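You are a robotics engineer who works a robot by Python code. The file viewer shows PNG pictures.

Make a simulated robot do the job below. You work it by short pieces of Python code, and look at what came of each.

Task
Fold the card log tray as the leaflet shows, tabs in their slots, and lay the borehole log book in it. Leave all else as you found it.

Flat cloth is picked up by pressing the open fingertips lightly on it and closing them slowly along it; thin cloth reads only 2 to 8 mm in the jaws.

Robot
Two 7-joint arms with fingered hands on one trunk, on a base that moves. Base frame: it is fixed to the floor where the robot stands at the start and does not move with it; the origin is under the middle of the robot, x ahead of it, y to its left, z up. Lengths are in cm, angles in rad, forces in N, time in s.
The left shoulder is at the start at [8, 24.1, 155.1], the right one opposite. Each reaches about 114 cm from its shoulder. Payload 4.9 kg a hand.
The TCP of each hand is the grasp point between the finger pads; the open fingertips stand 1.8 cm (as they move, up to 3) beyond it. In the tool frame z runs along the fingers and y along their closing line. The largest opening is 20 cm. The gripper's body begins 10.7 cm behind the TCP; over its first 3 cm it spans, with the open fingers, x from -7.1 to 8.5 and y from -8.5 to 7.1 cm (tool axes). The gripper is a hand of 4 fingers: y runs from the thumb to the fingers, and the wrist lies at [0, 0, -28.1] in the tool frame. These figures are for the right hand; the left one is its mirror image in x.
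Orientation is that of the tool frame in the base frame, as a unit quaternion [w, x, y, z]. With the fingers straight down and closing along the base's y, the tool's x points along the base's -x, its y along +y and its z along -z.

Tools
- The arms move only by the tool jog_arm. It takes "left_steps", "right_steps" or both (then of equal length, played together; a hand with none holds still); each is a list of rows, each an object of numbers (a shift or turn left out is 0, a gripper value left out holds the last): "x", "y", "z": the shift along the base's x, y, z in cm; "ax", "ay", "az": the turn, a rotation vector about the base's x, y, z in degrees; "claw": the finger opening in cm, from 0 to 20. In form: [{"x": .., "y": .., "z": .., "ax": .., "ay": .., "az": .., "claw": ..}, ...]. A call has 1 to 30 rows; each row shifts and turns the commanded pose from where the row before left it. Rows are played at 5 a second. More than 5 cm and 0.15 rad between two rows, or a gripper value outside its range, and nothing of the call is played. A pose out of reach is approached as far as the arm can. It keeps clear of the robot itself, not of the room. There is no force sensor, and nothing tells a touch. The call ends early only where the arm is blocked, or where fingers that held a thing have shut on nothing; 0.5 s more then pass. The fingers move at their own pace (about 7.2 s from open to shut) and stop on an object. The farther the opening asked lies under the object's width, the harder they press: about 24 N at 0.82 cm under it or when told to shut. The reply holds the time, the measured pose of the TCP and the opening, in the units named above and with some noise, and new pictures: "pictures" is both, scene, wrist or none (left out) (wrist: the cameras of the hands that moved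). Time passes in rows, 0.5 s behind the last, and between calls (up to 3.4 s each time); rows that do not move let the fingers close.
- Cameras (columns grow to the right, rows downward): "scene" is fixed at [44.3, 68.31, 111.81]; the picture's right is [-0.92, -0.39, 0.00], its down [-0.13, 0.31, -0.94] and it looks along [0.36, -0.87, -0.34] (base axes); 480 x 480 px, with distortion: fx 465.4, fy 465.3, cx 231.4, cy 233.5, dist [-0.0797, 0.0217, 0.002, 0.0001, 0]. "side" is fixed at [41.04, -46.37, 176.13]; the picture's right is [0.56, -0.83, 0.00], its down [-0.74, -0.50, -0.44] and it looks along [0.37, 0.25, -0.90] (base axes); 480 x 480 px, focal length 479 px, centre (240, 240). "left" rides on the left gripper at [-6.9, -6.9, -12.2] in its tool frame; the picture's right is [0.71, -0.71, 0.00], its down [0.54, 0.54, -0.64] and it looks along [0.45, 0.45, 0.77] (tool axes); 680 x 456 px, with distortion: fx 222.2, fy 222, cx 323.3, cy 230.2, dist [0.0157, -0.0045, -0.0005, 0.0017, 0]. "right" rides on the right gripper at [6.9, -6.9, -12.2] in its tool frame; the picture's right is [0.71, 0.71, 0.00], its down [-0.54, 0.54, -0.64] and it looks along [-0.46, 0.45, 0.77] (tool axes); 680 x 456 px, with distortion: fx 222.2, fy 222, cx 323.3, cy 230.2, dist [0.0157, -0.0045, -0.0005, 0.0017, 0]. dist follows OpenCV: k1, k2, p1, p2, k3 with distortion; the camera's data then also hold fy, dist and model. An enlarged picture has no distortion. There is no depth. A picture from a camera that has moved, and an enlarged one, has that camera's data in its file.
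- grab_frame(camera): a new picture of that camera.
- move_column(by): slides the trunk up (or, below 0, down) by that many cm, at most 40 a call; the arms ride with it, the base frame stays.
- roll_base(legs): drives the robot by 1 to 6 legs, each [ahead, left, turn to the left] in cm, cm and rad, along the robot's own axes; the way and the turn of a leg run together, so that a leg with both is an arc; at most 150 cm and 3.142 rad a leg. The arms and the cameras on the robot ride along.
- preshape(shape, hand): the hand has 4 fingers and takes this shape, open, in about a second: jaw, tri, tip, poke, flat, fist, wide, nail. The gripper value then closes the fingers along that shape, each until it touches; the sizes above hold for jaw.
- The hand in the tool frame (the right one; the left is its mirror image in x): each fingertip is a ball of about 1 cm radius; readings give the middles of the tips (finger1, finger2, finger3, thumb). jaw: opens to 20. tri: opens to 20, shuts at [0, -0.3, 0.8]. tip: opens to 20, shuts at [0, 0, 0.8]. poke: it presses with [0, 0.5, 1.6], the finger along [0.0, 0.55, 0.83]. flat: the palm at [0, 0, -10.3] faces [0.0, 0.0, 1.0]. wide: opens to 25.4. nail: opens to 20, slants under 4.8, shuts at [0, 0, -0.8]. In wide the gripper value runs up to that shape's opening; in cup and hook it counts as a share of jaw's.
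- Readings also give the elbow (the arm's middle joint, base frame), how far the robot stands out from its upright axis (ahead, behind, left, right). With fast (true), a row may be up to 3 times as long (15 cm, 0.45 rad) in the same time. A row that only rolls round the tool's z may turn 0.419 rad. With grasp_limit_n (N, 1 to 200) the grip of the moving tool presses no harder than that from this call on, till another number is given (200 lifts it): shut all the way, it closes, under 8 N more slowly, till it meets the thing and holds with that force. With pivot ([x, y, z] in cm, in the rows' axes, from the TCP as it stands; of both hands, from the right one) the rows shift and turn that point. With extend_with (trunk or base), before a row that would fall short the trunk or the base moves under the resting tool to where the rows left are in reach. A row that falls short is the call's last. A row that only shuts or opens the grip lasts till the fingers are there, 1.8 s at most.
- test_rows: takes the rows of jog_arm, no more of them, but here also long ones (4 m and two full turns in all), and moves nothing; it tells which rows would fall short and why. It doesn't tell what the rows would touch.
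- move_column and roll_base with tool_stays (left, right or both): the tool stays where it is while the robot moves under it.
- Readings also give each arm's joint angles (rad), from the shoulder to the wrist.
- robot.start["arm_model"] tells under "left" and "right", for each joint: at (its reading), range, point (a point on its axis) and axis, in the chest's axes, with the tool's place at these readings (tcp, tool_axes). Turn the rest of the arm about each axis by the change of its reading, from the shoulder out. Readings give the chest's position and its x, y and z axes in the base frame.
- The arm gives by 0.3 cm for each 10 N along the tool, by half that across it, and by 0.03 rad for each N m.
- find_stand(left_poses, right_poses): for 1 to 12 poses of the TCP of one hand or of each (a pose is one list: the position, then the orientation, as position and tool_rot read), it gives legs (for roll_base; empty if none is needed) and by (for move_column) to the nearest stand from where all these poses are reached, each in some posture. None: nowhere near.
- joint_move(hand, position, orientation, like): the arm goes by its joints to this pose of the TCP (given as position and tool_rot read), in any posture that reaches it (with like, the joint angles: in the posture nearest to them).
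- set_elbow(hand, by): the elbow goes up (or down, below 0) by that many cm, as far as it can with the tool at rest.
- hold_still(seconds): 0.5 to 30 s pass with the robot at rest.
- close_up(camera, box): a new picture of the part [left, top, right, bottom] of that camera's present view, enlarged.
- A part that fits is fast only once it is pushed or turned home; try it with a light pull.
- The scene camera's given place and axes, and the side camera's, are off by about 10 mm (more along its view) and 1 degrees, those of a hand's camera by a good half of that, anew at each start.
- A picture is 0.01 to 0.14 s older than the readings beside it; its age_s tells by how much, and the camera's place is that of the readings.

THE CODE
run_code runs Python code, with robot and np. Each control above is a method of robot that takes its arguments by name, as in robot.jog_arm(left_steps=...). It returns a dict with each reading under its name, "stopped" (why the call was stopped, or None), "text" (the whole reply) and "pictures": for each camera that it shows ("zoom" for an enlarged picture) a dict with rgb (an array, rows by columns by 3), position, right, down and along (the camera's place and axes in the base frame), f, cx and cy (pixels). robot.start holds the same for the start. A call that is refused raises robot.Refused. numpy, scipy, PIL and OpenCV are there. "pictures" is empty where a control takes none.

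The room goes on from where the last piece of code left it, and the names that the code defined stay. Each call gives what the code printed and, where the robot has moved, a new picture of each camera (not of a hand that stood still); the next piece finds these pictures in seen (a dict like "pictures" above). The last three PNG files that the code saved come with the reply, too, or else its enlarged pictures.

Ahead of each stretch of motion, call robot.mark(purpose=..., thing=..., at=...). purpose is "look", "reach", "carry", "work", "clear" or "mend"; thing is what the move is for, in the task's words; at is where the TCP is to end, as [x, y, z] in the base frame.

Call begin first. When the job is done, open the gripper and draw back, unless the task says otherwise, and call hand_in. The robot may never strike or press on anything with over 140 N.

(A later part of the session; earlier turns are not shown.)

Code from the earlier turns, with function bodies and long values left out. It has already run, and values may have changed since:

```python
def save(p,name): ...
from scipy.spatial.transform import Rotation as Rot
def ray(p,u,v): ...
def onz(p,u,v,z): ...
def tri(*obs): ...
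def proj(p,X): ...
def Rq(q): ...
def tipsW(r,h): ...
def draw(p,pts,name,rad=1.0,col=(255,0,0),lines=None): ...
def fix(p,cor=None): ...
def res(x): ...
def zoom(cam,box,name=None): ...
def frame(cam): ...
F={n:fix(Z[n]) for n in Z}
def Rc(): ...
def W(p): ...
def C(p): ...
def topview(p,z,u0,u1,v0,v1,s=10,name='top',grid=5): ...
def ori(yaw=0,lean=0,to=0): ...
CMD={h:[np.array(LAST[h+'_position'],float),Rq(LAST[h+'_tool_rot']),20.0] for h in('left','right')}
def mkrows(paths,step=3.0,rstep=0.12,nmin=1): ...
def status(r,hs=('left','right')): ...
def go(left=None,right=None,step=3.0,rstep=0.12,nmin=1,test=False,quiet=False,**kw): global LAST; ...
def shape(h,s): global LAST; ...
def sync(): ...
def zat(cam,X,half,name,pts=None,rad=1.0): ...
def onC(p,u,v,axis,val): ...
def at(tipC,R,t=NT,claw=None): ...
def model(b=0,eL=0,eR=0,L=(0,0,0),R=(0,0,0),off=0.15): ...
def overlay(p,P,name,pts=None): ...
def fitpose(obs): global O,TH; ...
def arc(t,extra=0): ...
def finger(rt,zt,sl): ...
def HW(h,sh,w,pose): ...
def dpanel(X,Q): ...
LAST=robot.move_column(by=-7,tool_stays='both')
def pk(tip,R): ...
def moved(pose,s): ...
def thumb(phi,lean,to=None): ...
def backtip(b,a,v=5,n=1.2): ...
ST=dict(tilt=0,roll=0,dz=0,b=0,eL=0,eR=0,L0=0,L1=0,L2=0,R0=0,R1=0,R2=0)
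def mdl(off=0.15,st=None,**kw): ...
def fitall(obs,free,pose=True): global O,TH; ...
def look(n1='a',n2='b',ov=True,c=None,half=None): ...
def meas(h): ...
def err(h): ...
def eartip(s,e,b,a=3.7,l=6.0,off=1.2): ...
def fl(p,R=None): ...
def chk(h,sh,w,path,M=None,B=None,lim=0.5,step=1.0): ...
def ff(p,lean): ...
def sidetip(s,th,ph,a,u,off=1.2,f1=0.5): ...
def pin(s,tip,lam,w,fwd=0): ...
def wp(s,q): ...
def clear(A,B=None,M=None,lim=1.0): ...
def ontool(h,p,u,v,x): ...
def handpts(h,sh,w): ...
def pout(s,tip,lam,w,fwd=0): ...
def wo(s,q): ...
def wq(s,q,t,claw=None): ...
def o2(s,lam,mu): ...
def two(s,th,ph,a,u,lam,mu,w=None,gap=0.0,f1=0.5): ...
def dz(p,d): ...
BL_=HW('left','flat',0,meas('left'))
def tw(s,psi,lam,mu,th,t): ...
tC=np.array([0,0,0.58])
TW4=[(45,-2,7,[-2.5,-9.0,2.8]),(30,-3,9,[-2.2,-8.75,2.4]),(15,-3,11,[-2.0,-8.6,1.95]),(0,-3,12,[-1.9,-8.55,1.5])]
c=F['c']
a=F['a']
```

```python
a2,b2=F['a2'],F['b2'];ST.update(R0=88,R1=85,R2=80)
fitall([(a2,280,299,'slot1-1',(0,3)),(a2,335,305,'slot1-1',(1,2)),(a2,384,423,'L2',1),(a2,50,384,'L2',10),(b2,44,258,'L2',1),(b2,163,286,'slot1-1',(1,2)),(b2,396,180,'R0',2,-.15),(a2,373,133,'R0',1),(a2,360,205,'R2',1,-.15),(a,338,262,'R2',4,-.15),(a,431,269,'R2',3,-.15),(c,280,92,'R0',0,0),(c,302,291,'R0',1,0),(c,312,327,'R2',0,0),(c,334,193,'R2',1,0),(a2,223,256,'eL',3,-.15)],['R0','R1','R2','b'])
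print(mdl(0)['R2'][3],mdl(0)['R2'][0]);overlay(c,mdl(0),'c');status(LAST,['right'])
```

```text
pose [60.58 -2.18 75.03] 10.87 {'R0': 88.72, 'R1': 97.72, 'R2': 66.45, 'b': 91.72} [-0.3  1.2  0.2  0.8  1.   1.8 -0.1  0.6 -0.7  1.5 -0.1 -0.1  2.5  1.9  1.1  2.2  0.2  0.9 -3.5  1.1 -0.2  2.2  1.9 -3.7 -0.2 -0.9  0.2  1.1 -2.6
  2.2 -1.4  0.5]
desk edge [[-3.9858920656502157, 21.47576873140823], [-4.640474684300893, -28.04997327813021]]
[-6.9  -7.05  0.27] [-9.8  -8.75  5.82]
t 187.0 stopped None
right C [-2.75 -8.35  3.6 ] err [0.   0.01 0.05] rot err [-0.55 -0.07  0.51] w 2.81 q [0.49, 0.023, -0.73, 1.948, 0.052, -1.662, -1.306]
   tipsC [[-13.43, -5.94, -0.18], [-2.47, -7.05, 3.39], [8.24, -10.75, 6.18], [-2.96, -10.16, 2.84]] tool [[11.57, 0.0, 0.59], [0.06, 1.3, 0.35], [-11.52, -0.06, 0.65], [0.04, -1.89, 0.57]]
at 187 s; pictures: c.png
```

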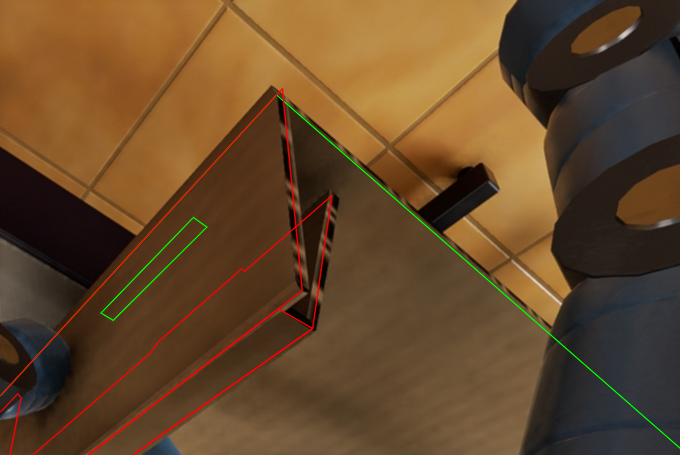

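```python
BL_=HW('left','flat',0,meas('left'));tC=np.array([0,0,0.8])
def twc(s,q,w): p=tw(s,*q,tC);return (p[0],p[1],w)
TW5=[(14,0,14,[-2.6,-8.2,2.8]),(19,-5,11,[-2.4,-8.15,2.1]),(20,-7,10,[-2.3,-8.15,1.45])]
for q in TW5:
    p=twc(-1,q,3.0);print(C(p[0]+p[1]@[0,2.5,.8]),C(p[0]+p[1]@[0,-2.5,.8]),clear(HW('right','tip',3,p),BL_,{k:v for k,v in mdl(0).items()},0.9))
r=go(right=[twc(-1,q,3.0) for q in TW5],test=True)
if 'every row' in r['text']:
    go(right=[twc(-1,q,3.1) for q in TW5],step=0.4,rstep=0.06,nmin=[3,2,2])
    zat('scene',W([0,-7,1]),8,'a');z=zat('right',W([-6,-8.5,3]),6,'c')
```

```text
[-2.01 -5.77  2.95] [ -3.19 -10.63   2.65] R0:th 0.02, R2:f2 0.80
[-1.6  -5.78  2.05] [ -3.2  -10.52   2.15] other:body 0.70, base:f2 0.68, R0:th -0.07, R2:f2 0.52
[-1.46 -5.8   1.31] [ -3.14 -10.5    1.59] desk:f2 0.24, desk:th 0.52, other:body 0.08, base:f2 -0.06, base:th 0.63, R0:th -0.08, R2:f2 0.29
4 every row is in reach
right fingertips at the last pose, as now bent (base frame): [[48.6, -9.1, 74.3], [59.8, -9.3, 76.9], [70.9, -12.2, 79.0], [59.5, -12.5, 76.8]]
t 189.1 stopped None
left C [9.   4.21 4.18] err [-0.09  0.09  1.04] rot err [0.75 0.63 0.46] w 0.02 q [0.552, 0.817, -1.627, 1.662, 0.452, -1.497, -1.066]
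   tipsC [[7.42, 6.08, 1.49], [7.51, 1.86, 1.73], [11.48, 1.55, 3.11], [6.81, 2.37, 4.41]] tool [[-3.04, 0.51, 1.93], [0.15, 3.27, 1.73], [3.25, 0.42, 1.9], [0.0, 2.68, -1.01]]
right C [-2.48 -7.85  2.47] err [-0.04  0.2   0.24] rot err [-0.18  0.07  0.19] w 3.1 q [0.384, 0.141, -0.791, 1.836, -0.059, -1.789, -1.035]
   tipsC [[-13.96, -3.98, -0.19], [-1.83, -6.01, 1.8], [9.34, -11.87, 4.98], [-3.19, -10.12, 1.95]] tool [[12.4, -0.03, 0.14], [0.11, 1.99, 0.54], [-12.73, 0.02, 0.08], [0.05, -2.34, 0.66]]
at 189 s; pictures: scene, right, side, a.png, c.png
```

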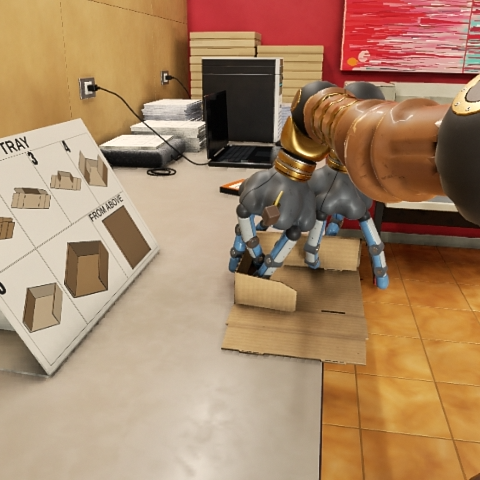

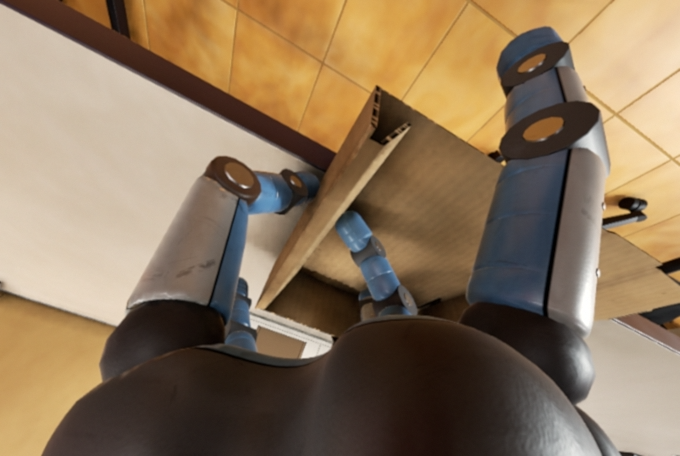

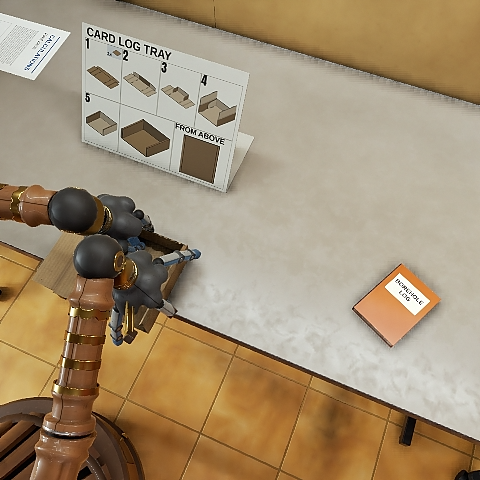

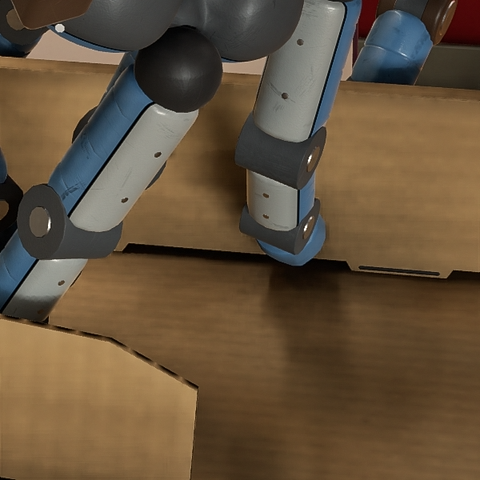

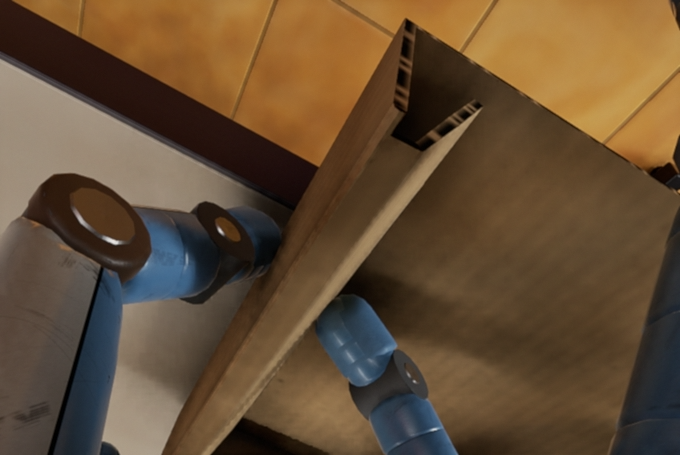

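```python
go(right=[twc(-1,(20,-6,10,[-2.3,-8.4,1.7]),0.0),twc(-1,(20,-2,10,[-2.3,-8.9,1.85]),0.0),None],step=0.15,rstep=0.03,nmin=[2,2,4])
zat('scene',W([0,-7,1]),8,'a');z=zat('right',W([-6,-8.5,3]),6,'c')
```

```text
t 191.8 stopped None
left C [8.96 4.26 4.23] err [-0.13  0.15  1.09] rot err [1.04 0.88 0.4 ] w 0.02 q [0.548, 0.819, -1.623, 1.662, 0.457, -1.506, -1.066]
   tipsC [[7.22, 6.15, 1.53], [7.45, 1.93, 1.78], [11.47, 1.8, 3.06], [6.77, 2.5, 4.47]] tool [[-3.14, 0.62, 1.9], [0.15, 3.27, 1.73], [3.12, 0.28, 1.98], [-0.05, 2.63, -1.02]]
right C [-2.5  -8.71  2.58] err [-0.06  0.17 -0.06] rot err [ 0.08 -0.19  0.55] w 2.73 q [0.419, 0.126, -0.75, 1.852, 0.03, -1.77, -1.082]
   tipsC [[-13.2, -4.96, -0.06], [-2.03, -7.3, 2.19], [8.34, -12.53, 4.02], [-2.98, -10.42, 2.06]] tool [[11.62, -0.04, 0.58], [0.09, 1.47, 0.42], [-11.57, -0.02, 0.62], [-0.03, -1.79, 0.48]]
at 192 s; pictures: scene, right, side, a.png, c.png
```

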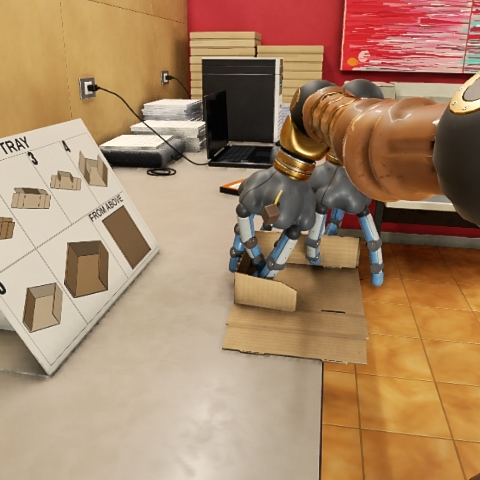

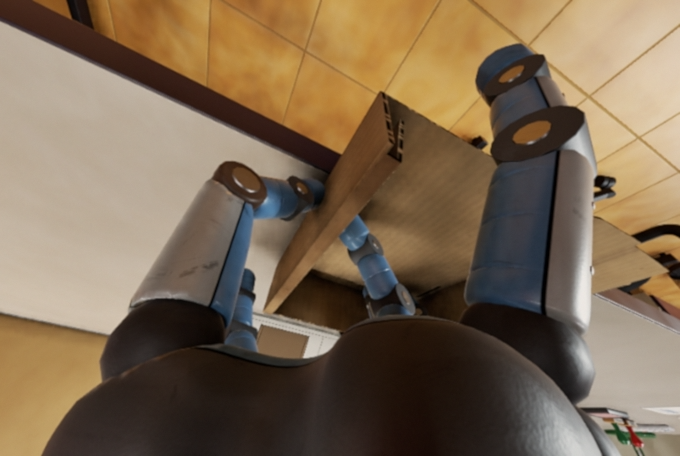

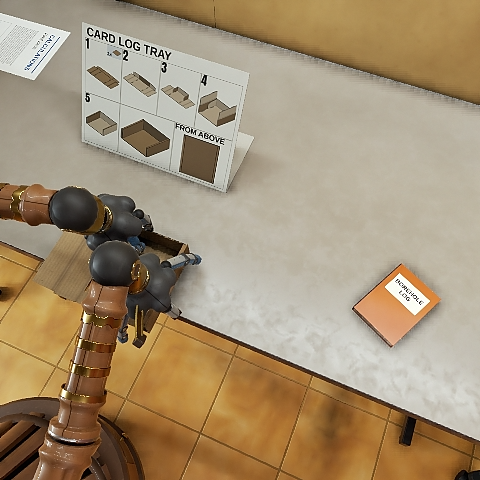

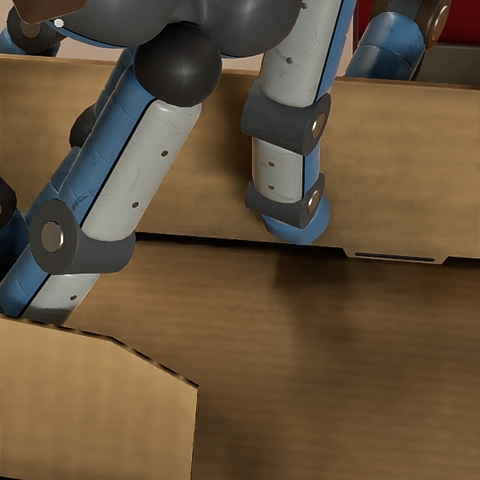

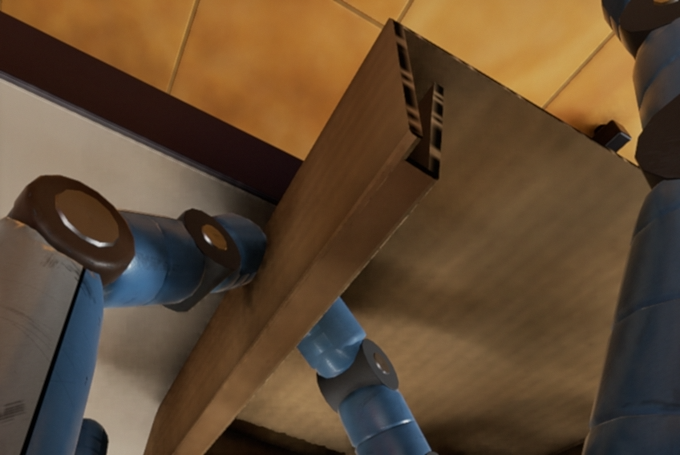

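```python
a,c=F['a'],F['c'];look('a2','b2',ov=False,c=[0,3,2]);a2,b2=F['a2'],F['b2']
fitall([(a,350,257,'R2',4,-.15),(a,443,264,'R2',3,-.15),(c,396,21,'R0',0,0),(c,415,135,'R0',1,0),(c,436,175,'R2',0,0),(c,438,85,'R2',1,0),(c,413,161,'R1',0,0),(a,197,388,'eL',3,-.15)],['R0','R1','R2','eL'],pose=False)
print(mdl(0)['R2'][3],mdl(0)['R2'][0]);overlay(c,mdl(0),'c');overlay(a2,mdl(),'a2');overlay(b2,mdl(),'b2')
```

```text
pose [60.58 -2.18 75.03] 10.89 {'R0': 87.67, 'R1': 67.49, 'R2': 104.0, 'eL': 88.71} [  1.6  -3.8   4.4  -2.8  12.9 -10.6  11.5 -10.8   8.3  -1.6   4.   -4.2  -3.3 -15.2  -0.3  -0.1]
desk edge [[-3.978655800532497, 21.477119079114797], [-4.650002412436562, -28.048398522690075]]
[-6.9  -7.83  0.51] [-9.8  -8.92  6.2 ]
at 192 s; pictures: c.png, a2.png, b2.png
```

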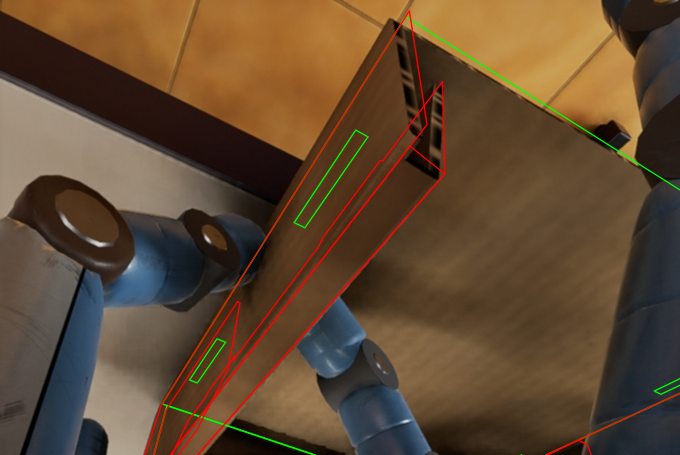

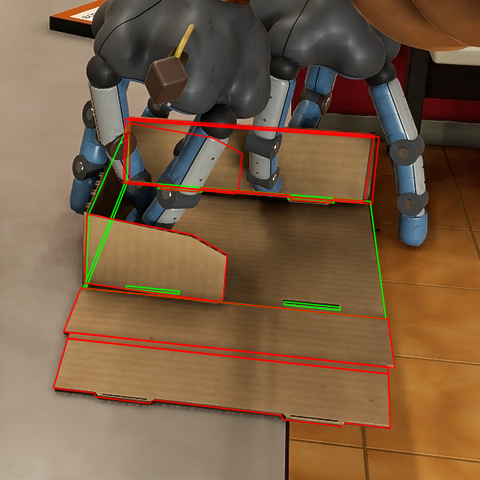

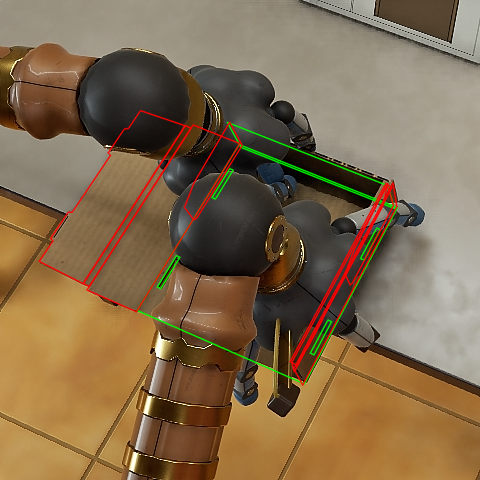

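```python
go(right=[twc(-1,(20,3,10,[-2.3,-9.1,1.85]),0.0),twc(-1,(20,9,10,[-2.3,-9.3,1.85]),0.0),None],step=0.15,rstep=0.03,nmin=[2,2,3])
zat('scene',W([0,-7,1]),8,'a');z=zat('right',W([-6,-8.5,3]),6,'c')
```

```text
t 194.3 stopped None
left C [9.04 4.05 4.26] err [-0.05 -0.06  1.12] rot err [0.54 1.01 0.56] w 0.02 q [0.55, 0.819, -1.621, 1.663, 0.459, -1.501, -1.066]
   tipsC [[7.17, 6.02, 1.52], [7.33, 1.65, 1.5], [11.64, 1.35, 3.13], [6.92, 2.16, 4.45]] tool [[-3.31, 0.63, 1.88], [-0.04, 3.53, 1.97], [3.35, 0.38, 1.99], [0.06, 2.69, -0.94]]
right C [-2.34 -9.18  2.47] err [ 0.1   0.24 -0.16] rot err [-0.27  0.16  0.3 ] w 2.34 q [0.471, 0.119, -0.679, 1.845, 0.225, -1.752, -1.134]
   tipsC [[-13.04, -4.97, 0.66], [-1.91, -7.79, 2.43], [8.49, -13.25, 3.1], [-2.73, -10.57, 1.7]] tool [[11.62, -0.04, 0.58], [0.1, 1.42, 0.32], [-11.57, -0.02, 0.62], [-0.05, -1.56, 0.48]]
at 194 s; pictures: scene, right, side, a.png, c.png
```

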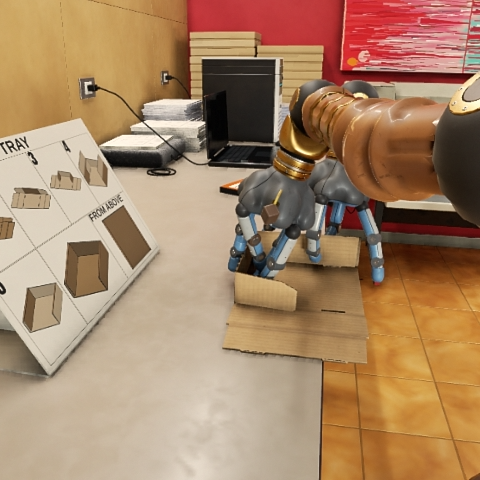

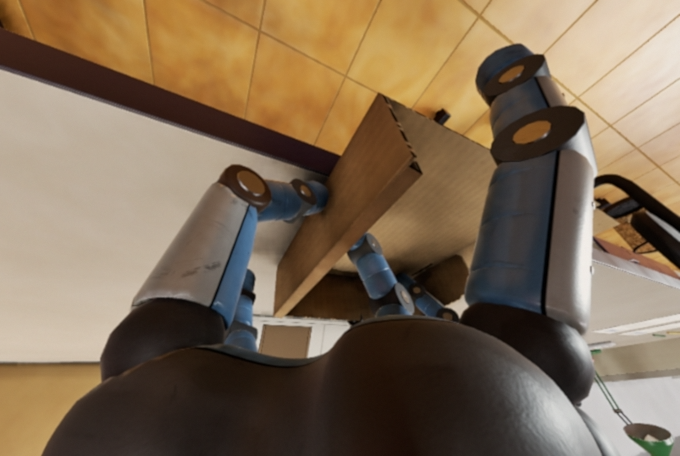

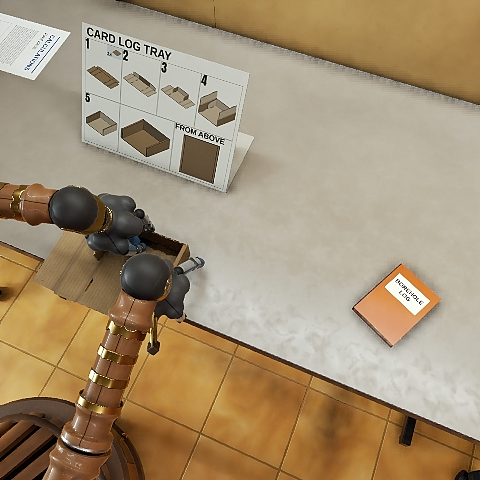

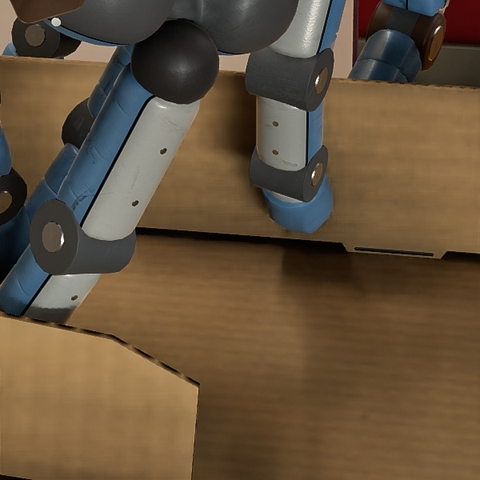

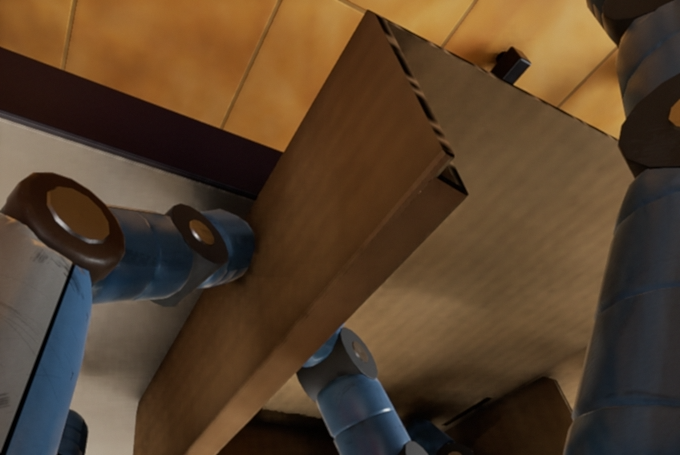

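```python
go(right=[twc(-1,(27,11,10,[-2.3,-9.55,1.85]),0.0),twc(-1,(33,13,10,[-2.3,-9.8,1.85]),0.0),None],step=0.15,rstep=0.04,nmin=[2,2,3])
zat('scene',W([0,-7,1]),8,'a');z=zat('right',W([-6,-8.5,3]),6,'c');zat('side',W([-8,-8.5,2]),5,'b');
```

```text
t 196.8 stopped None
left C [9.   4.04 4.15] err [-0.09 -0.07  1.01] rot err [0.41 0.8  0.65] w 0.02 q [0.552, 0.815, -1.623, 1.665, 0.457, -1.499, -1.063]
   tipsC [[7.29, 5.89, 1.35], [7.48, 1.68, 1.66], [11.42, 1.47, 3.07], [6.78, 2.12, 4.43]] tool [[-3.14, 0.61, 1.99], [0.11, 3.3, 1.78], [3.15, 0.41, 1.89], [0.04, 2.75, -1.06]]
right C [-2.48 -9.68  2.54] err [-0.04  0.3  -0.08] rot err [-0.07 -0.15  0.49] w 2.09 q [0.478, 0.112, -0.628, 1.838, 0.3, -1.745, -0.942]
   tipsC [[-12.05, -3.12, 1.71], [-2.09, -8.36, 2.44], [7.23, -15.99, 2.2], [-3.08, -10.67, 1.66]] tool [[11.62, -0.04, 0.58], [0.41, 1.23, 0.46], [-11.57, -0.02, 0.62], [-0.03, -1.36, 0.52]]
at 197 s; pictures: scene, right, side, a.png, c.png, b.png
```

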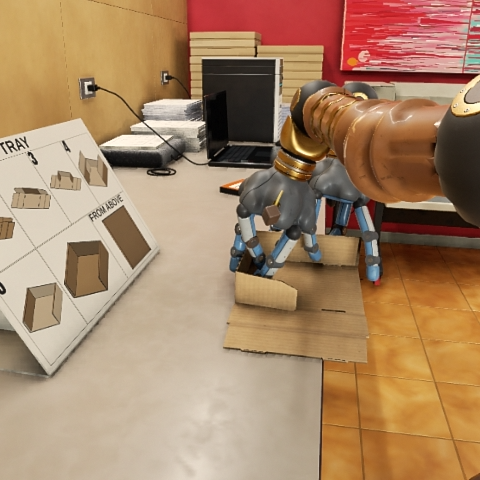

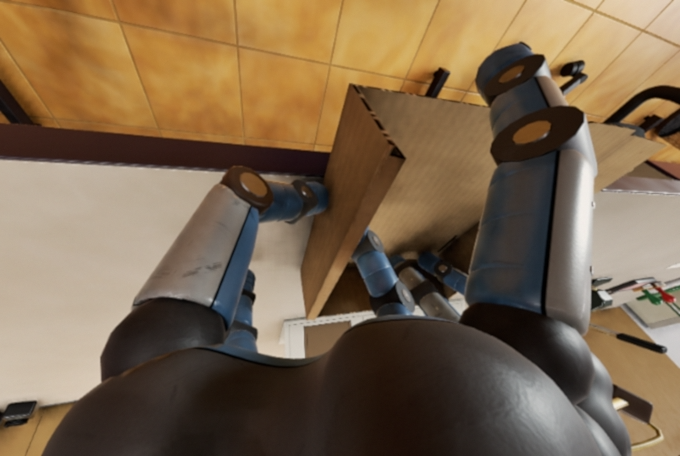

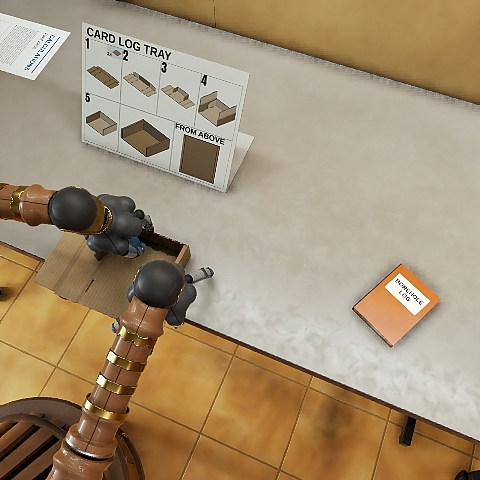

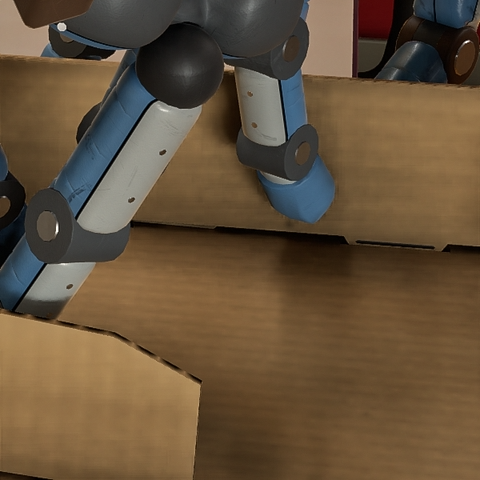

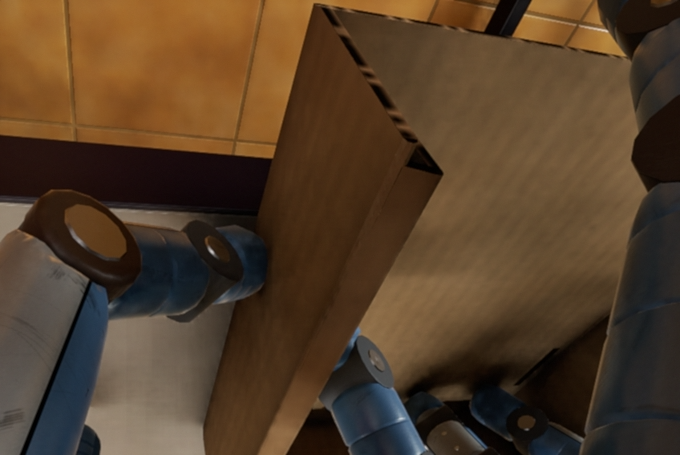

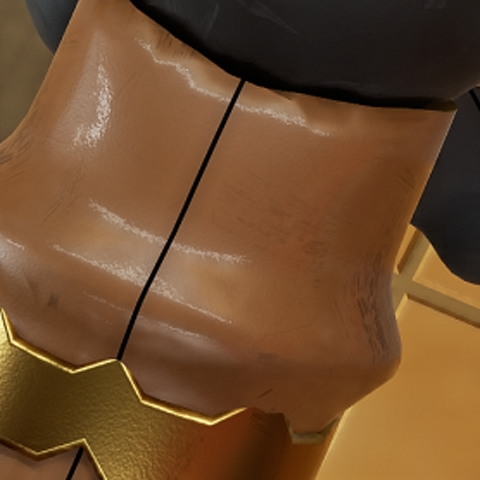

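```python
zat('scene',W([-6.5,-8.6,1]),4.3,'a');look('a2','b2',ov=False,c=[0,3,2])
```

```text
at 197 s; pictures: a.png, a2.png, b2.png
```

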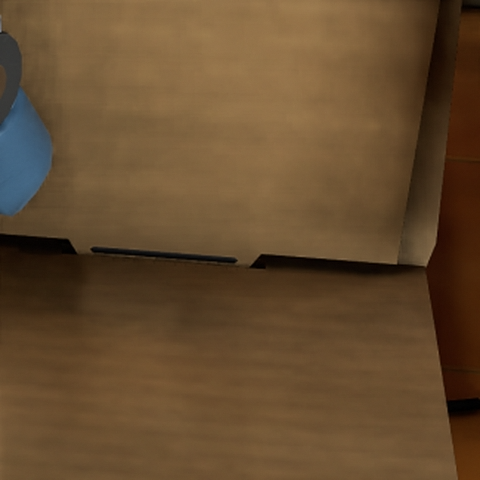

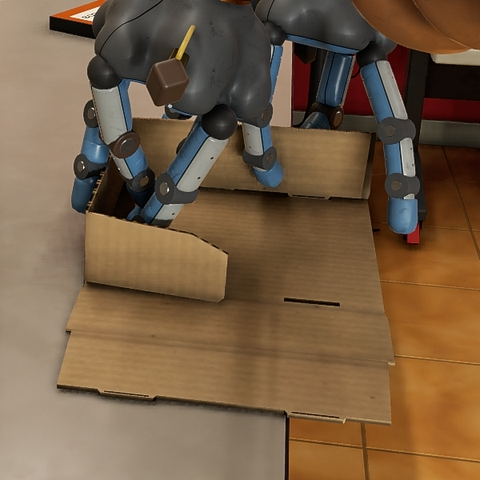

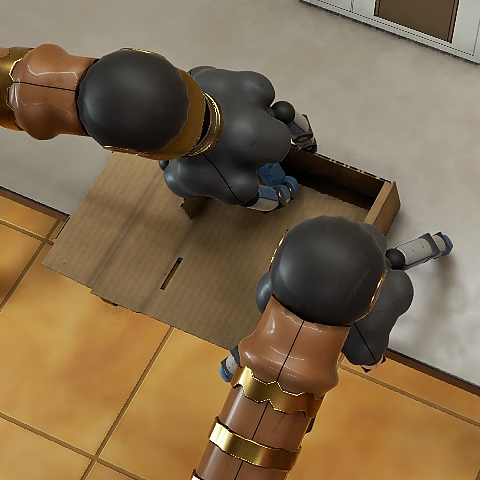

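```python
go(right=[twc(-1,(30,7,10,[-2.3,-9.55,1.5]),0.0),twc(-1,(26,0,10,[-2.3,-9.35,1.15]),0.0),None],step=0.15,rstep=0.04,nmin=[2,2,1])
zat('scene',W([-3,-8.6,1]),7.5,'a');z=zat('right',W([-6,-8.5,3]),6,'c');zat('scene',W([-6.5,-8.6,1]),4.3,'b');
```

```text
t 199.1 stopped None
left C [8.91 3.95 4.09] err [-0.18 -0.16  0.95] rot err [0.03 0.61 0.69] w 0.02 q [0.555, 0.813, -1.625, 1.663, 0.452, -1.491, -1.063]
   tipsC [[7.36, 5.72, 1.41], [7.35, 1.47, 1.54], [11.5, 1.42, 3.11], [6.63, 2.04, 4.21]] tool [[-2.97, 0.51, 1.92], [0.13, 3.42, 1.83], [3.23, 0.25, 1.88], [-0.05, 2.83, -0.93]]
right C [-2.46 -9.3   2.39] err [-0.02  0.05  0.45] rot err [-0.3  -0.2   0.54] w 2.28 q [0.415, 0.12, -0.712, 1.848, 0.058, -1.763, -1.0]
   tipsC [[-12.7, -4.36, -0.06], [-2.13, -8.38, 2.35], [7.93, -14.29, 3.65], [-3.05, -10.65, 1.8]] tool [[11.62, -0.04, 0.58], [0.11, 0.97, 0.09], [-11.57, -0.02, 0.62], [0.04, -1.51, 0.48]]
at 199 s; pictures: scene, right, side, a.png, c.png, b.png
```

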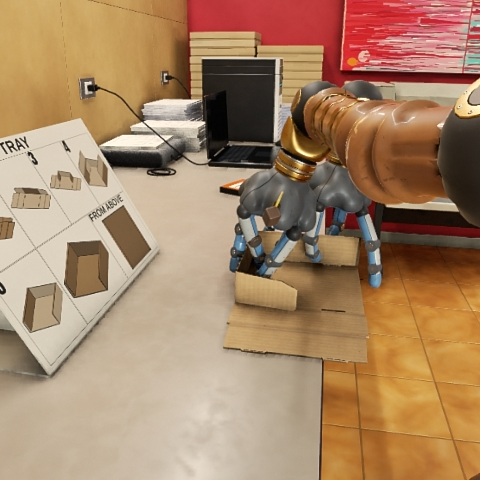

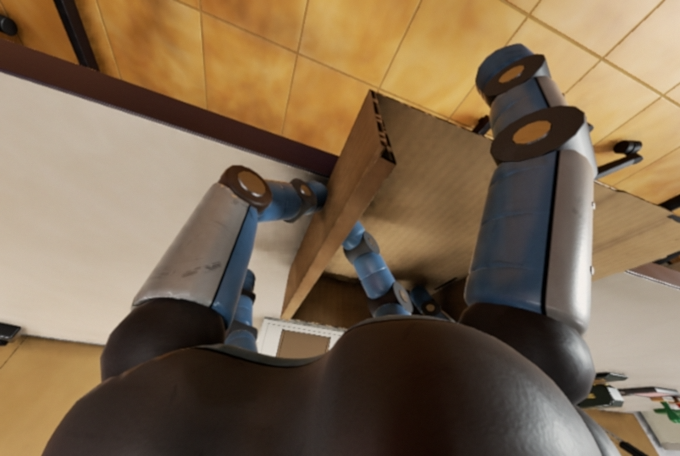

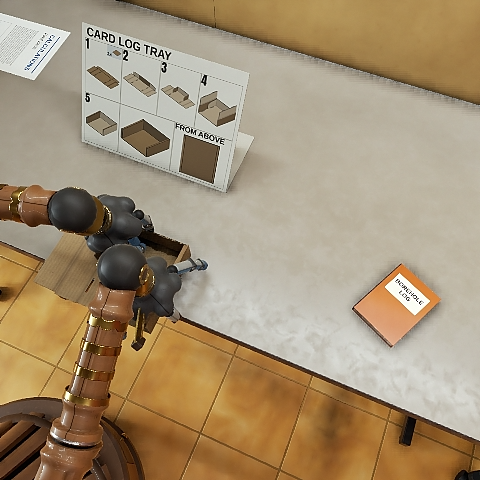

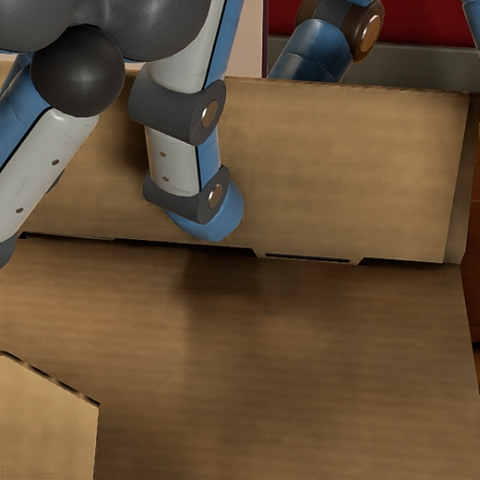

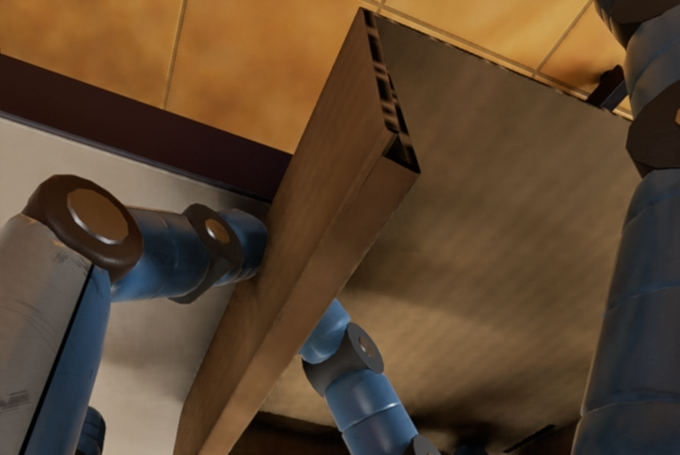

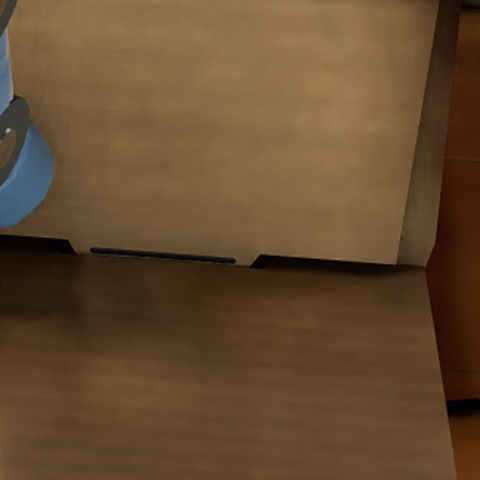

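```python
zoom('scene',[58,232,128,302],'a');zoom('side',[115,110,175,170],'b');zat('scene',W([-5.3,21.4,.3]),2.6,'c');
```

```text
at 199 s; pictures: a.png, b.png, c.png
```

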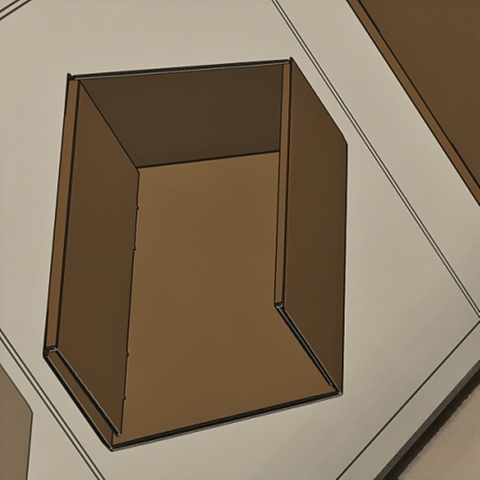

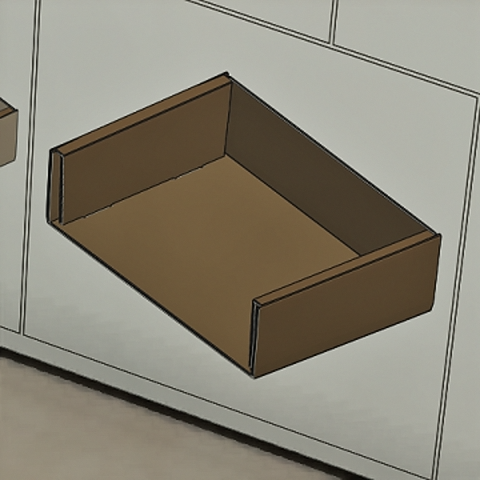

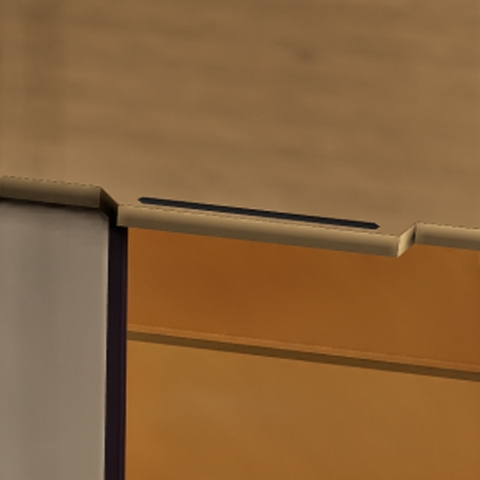

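```python
go(right=[twc(-1,(22,3,9,[-2.3,-9.2,1.8]),3.2),None],step=0.3,nmin=[3,1])
zat('scene',W([-3,-8.6,1]),7.5,'a');look('a2','b2',ov=False,c=[0,3,2])
```

```text
t 201.2 stopped None
left C [9.01 4.06 4.22] err [-0.08 -0.05  1.08] rot err [0.69 0.78 0.55] w 0.02 q [0.552, 0.815, -1.623, 1.662, 0.456, -1.499, -1.063]
   tipsC [[7.46, 5.87, 1.56], [7.49, 1.79, 1.72], [11.55, 1.34, 3.12], [6.85, 2.25, 4.5]] tool [[-2.97, 0.51, 1.92], [0.06, 3.25, 1.78], [3.33, 0.43, 1.94], [0.0, 2.63, -1.05]]
right C [-2.47 -9.3   2.66] err [-0.04 -0.06  0.07] rot err [-0.15  0.02  0.05] w 3.21 q [0.475, 0.14, -0.754, 1.845, 0.131, -1.782, -1.054]
   tipsC [[-16.0, -3.87, 2.08], [-1.39, -6.92, 2.13], [10.57, -14.8, 5.55], [-3.31, -11.68, 1.62]] tool [[14.54, -0.04, -1.27], [-0.01, 2.54, 0.81], [-14.4, 0.04, -1.09], [0.0, -2.62, 0.78]]
at 201 s; pictures: scene, right, side, a.png, a2.png, b2.png
```

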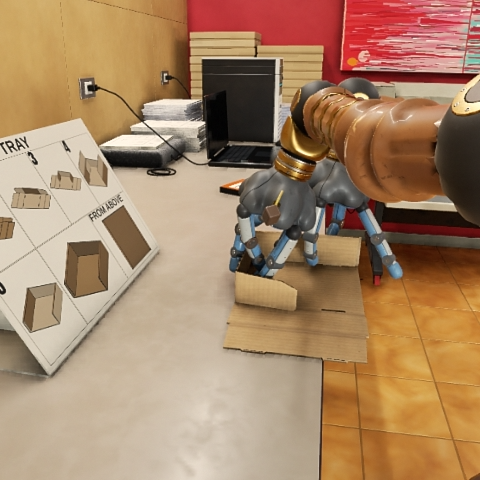

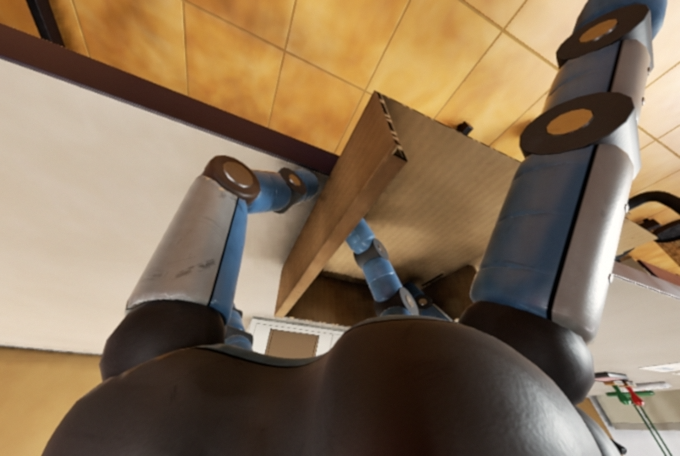

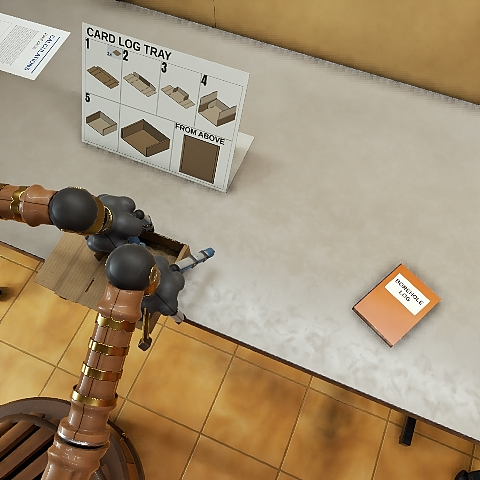

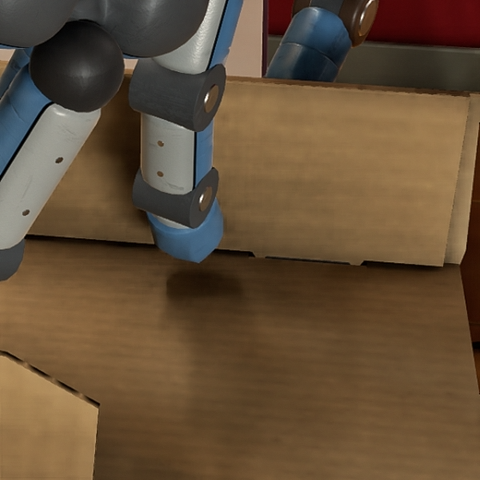

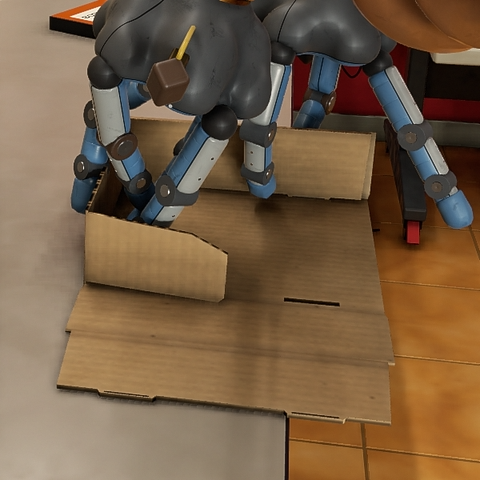

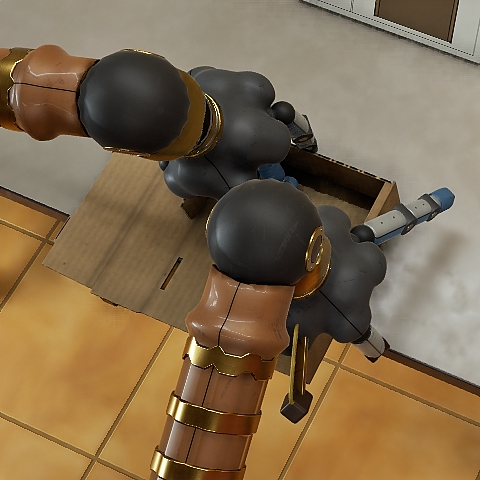

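```python
a,a2,b2=F['a'],F['a2'],F['b2'];ST.update(R0=88,R1=88,R2=92)
fitall([(a2,284,298,'slot1-1',(0,3)),(a2,340,303.5,'slot1-1',(1,2)),(a2,391,421,'L2',1),(a2,56,385,'L2',10),(b2,43,263,'L2',1),(b2,163,288,'slot1-1',(1,2)),(b2,181,257,'slot1-1',(0,3)),(b2,396,180,'R0',2,-.15),(a2,376,132,'R0',1),(a,443,264,'R2',1,-.15),(a,467,96,'R2',0,-.15),(a2,227,255,'eL',3,-.15)],['R0','R1','R2','b'])
print(mdl(0)['R2'][3],mdl(0)['R2'][0])
wv=mdl(0)['R2'][0][1]-0.05
def fp(s,tip,lam,mu,w,psi=0): return at(tip,o2(s,lam,mu)@Rot.from_euler('z',-s*psi,degrees=True).as_matrix(),[0,w/2+1,.8],w)
pr=[fp(-1,[-1,-6.8,6.8],14,6,3.2,12),fp(-1,[-0.3,-7.9,7.9],26,2,3.2,6),fp(-1,[0,wv,7.6],32,0,3.2,4),fp(-1,[0,wv,6.2],32,0,3.2,4)]
chk('right','tip',3.2,pr[:3],mdl(0),HW('left','flat',0,meas('left')),lim=0.3)
r=go(right=pr,test=True)
if 'every row' in r['text']:
    robot.mark(purpose='work',thing='tabs of the right side wall',at=pr[-1][0].tolist())
    go(right=pr,step=[1.6,1,0.6,0.3])
    zat('scene',W([-3,-8.6,2]),7.5,'a');zat('scene',W([-6.5,-8.6,1]),4.3,'b');z=zat('right',W([-6,-8.5,3]),6,'c')
```

```text
pose [60.8  -2.58 75.03] 11.65 {'R0': 90.29, 'R1': 66.84, 'R2': 105.59, 'b': 92.56} [-0.6  1.1 -1.2  0.8  0.3  1.   0.3 -0.3 -0.2  1.1  0.4  1.   1.   0.5  0.9  1.5 -1.3  2.9 -0.4  0.1  0.4 -0.1 -0.   0. ]
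desk edge [[-3.8335140028261825, 21.96851059815132], [-5.156052361290579, -27.543896859882782]]
[-6.9  -7.91  0.43] [-9.8  -8.65  6.18]
   [ -0.18 -11.32   6.9 ] R1:f2 0.20, R2:f2 0.20
7 every row is in reach
right fingertips at the last pose, as now bent (base frame): [[48.6, -16.6, 82.2], [62.5, -11.3, 81.2], [77.2, -12.3, 81.0], [63.1, -15.6, 78.5]]
t 204.1 stopped None
left C [8.94 4.09 4.14] err [-0.07 -0.34  1.  ] rot err [0.03 0.67 0.2 ] w 0.02 q [0.559, 0.813, -1.627, 1.665, 0.454, -1.487, -1.068]
   tipsC [[7.43, 5.9, 1.46], [7.35, 1.78, 1.49], [11.35, 1.61, 3.19], [6.78, 2.25, 4.37]] tool [[-2.97, 0.51, 1.92], [0.03, 3.34, 1.93], [3.09, 0.25, 1.8], [0.07, 2.68, -0.97]]
right C [ -0.25 -11.61   6.11] err [-0.07 -0.28  0.61] rot err [ 0.66 -0.57  0.2 ] w 3.47 q [0.527, 0.344, -0.583, 1.569, 0.789, -1.868, -1.454]
   tipsC [[-14.6, -11.39, 7.45], [-0.14, -8.69, 6.92], [14.01, -13.01, 6.63], [-0.4, -13.39, 4.04]] tool [[14.37, 0.02, -1.11], [0.08, 2.89, 0.89], [-14.29, -0.02, -1.1], [0.0, -2.62, 0.78]]
at 204 s; pictures: scene, right, side, a.png, b.png, c.png
```

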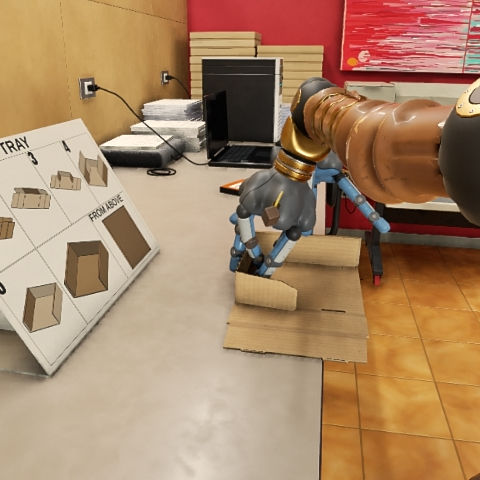

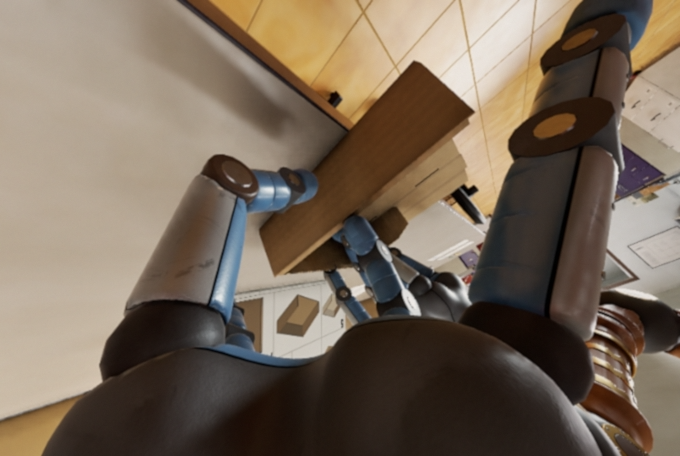

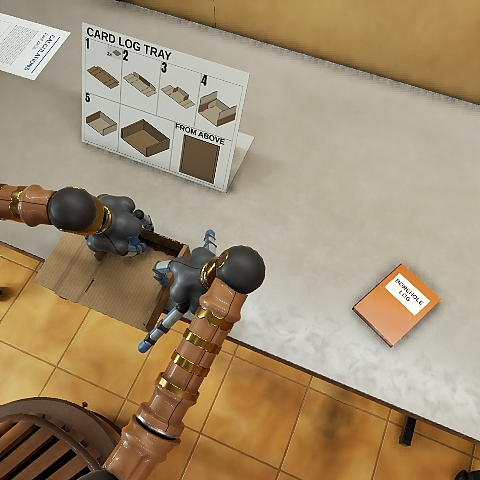

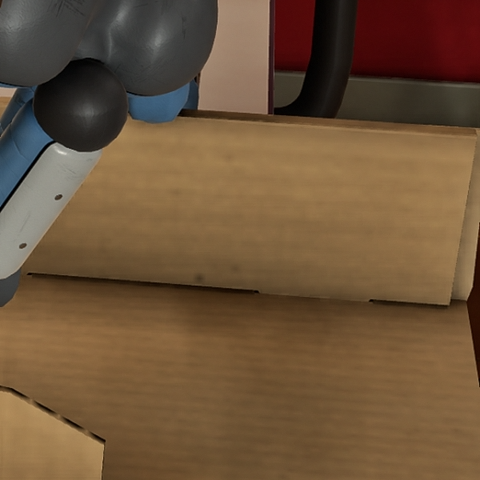

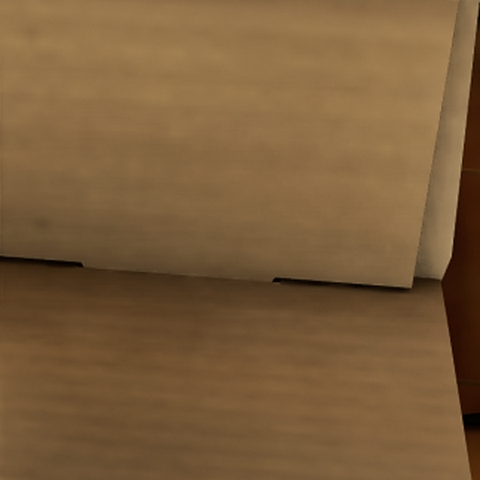

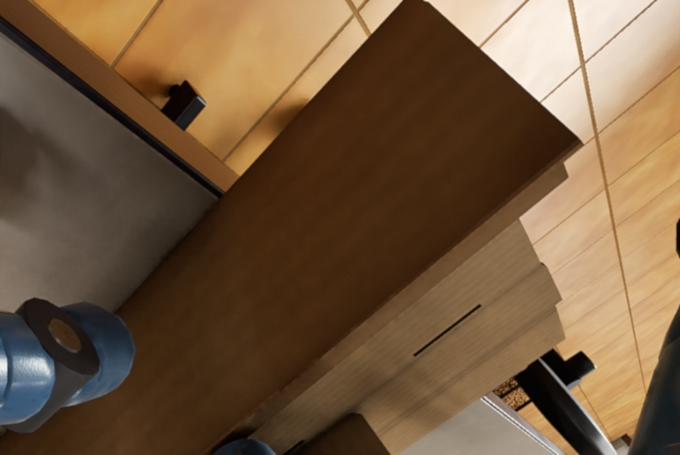

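```python
ST.update(R0=90,R1=90,R2=90,b=88,eL=88,eR=90)
RFR=ori(45)
pL=CMD['left'];pl=[dz((pL[0],pL[1],None),[0.2,0,3.5]),dz((pL[0],ori(-215,12,170),None),[0.3,2,8.5]),(W([1,22,11]),ori(-185,25,100),None)]
pr=[fp(-1,[0,-8.7,8.2],28,0,3.2,2),(W([2,-11,11]),ori(15,15,-90),None),(W([4,-7,12]),ori(40,5,-110),None)]
chk('left','flat',0,pl,mdl(0),lim=0.2);chk('right','tip',3.2,pr,mdl(0),lim=0.2)
r=go(left=pl,right=pr,test=True)
if 'every row' in r['text']:
    robot.mark(purpose='reach',thing='left side wall of the card log tray',at=W([-7,19,1]).tolist())
    go(left=pl,right=pr,step=[1.5,2,3],quiet=True)
    shape('left','tip');shape('right','flat');status(LAST);look(ov=False,c=[0,3,2]);zat('scene',W([0,-8.6,2]),11,'c')
```

```text
[9.06 4.43 4.01] base:f1 -0.08, base:f2 0.03, back:f3 -0.58
   [9.11 4.43 4.89] back:f3 -0.32
   [9.16 4.43 5.76] back:f3 -0.08
   [9.21 4.43 6.64] back:f3 0.15
   [ -0.15 -11.34   6.23] R0:f2 -0.04, R1:f2 -0.25, R2:f2 -0.25
12 every row is in reach
left fingertips at the last pose, as now bent (base frame): [[54.7, 17.5, 84.2], [58.0, 15.3, 85.7], [60.6, 18.5, 84.9], [57.4, 17.0, 88.1]]
right fingertips at the last pose, as now bent (base frame): [[57.2, -20.1, 87.0], [63.8, -6.9, 86.4], [74.9, 2.4, 89.3], [68.1, -10.2, 86.2]]
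left tip 19.86 [[-14.02, 0.0, -0.82], [-0.05, 10.78, 0.95], [13.93, -0.03, -0.73], [0.0, -10.06, 1.2]] None
right flat 0.0 [[3.83, 0.5, 2.0], [-0.12, 3.64, 2.06], [-3.06, 0.46, 1.93], [-0.08, 2.62, -0.85]] None
t 209.7 stopped None
left C [ 0.96 21.85 11.08] err [-0.04 -0.15  0.08] rot err [-0.08  0.05  0.16] w 19.92 q [1.396, 0.468, -1.567, 2.042, 0.824, -1.667, -0.977]
   tipsC [[-13.71, 23.27, 10.74], [-0.09, 11.62, 14.88], [15.31, 21.58, 13.8], [2.17, 31.38, 5.95]] tool [[-14.68, 0.04, -1.37], [-0.01, 10.93, 0.75], [14.55, -0.08, -1.29], [0.07, -10.87, 0.76]]
right C [ 3.97 -7.09 12.12] err [-0.03 -0.09  0.12] rot err [0.08 0.07 0.36] w 0.0 q [0.438, 0.543, -0.909, 1.703, 0.536, -1.95, -1.845]
   tipsC [[0.79, -9.01, 9.86], [1.76, -4.07, 10.24], [6.06, -4.6, 10.45], [2.31, -5.11, 13.09]] tool [[3.83, 0.5, 2.0], [-0.12, 3.64, 2.06], [-3.06, 0.46, 1.93], [-0.08, 2.62, -0.85]]
at 210 s; pictures: scene, right, left, side, a.png, b.png, c.png
```

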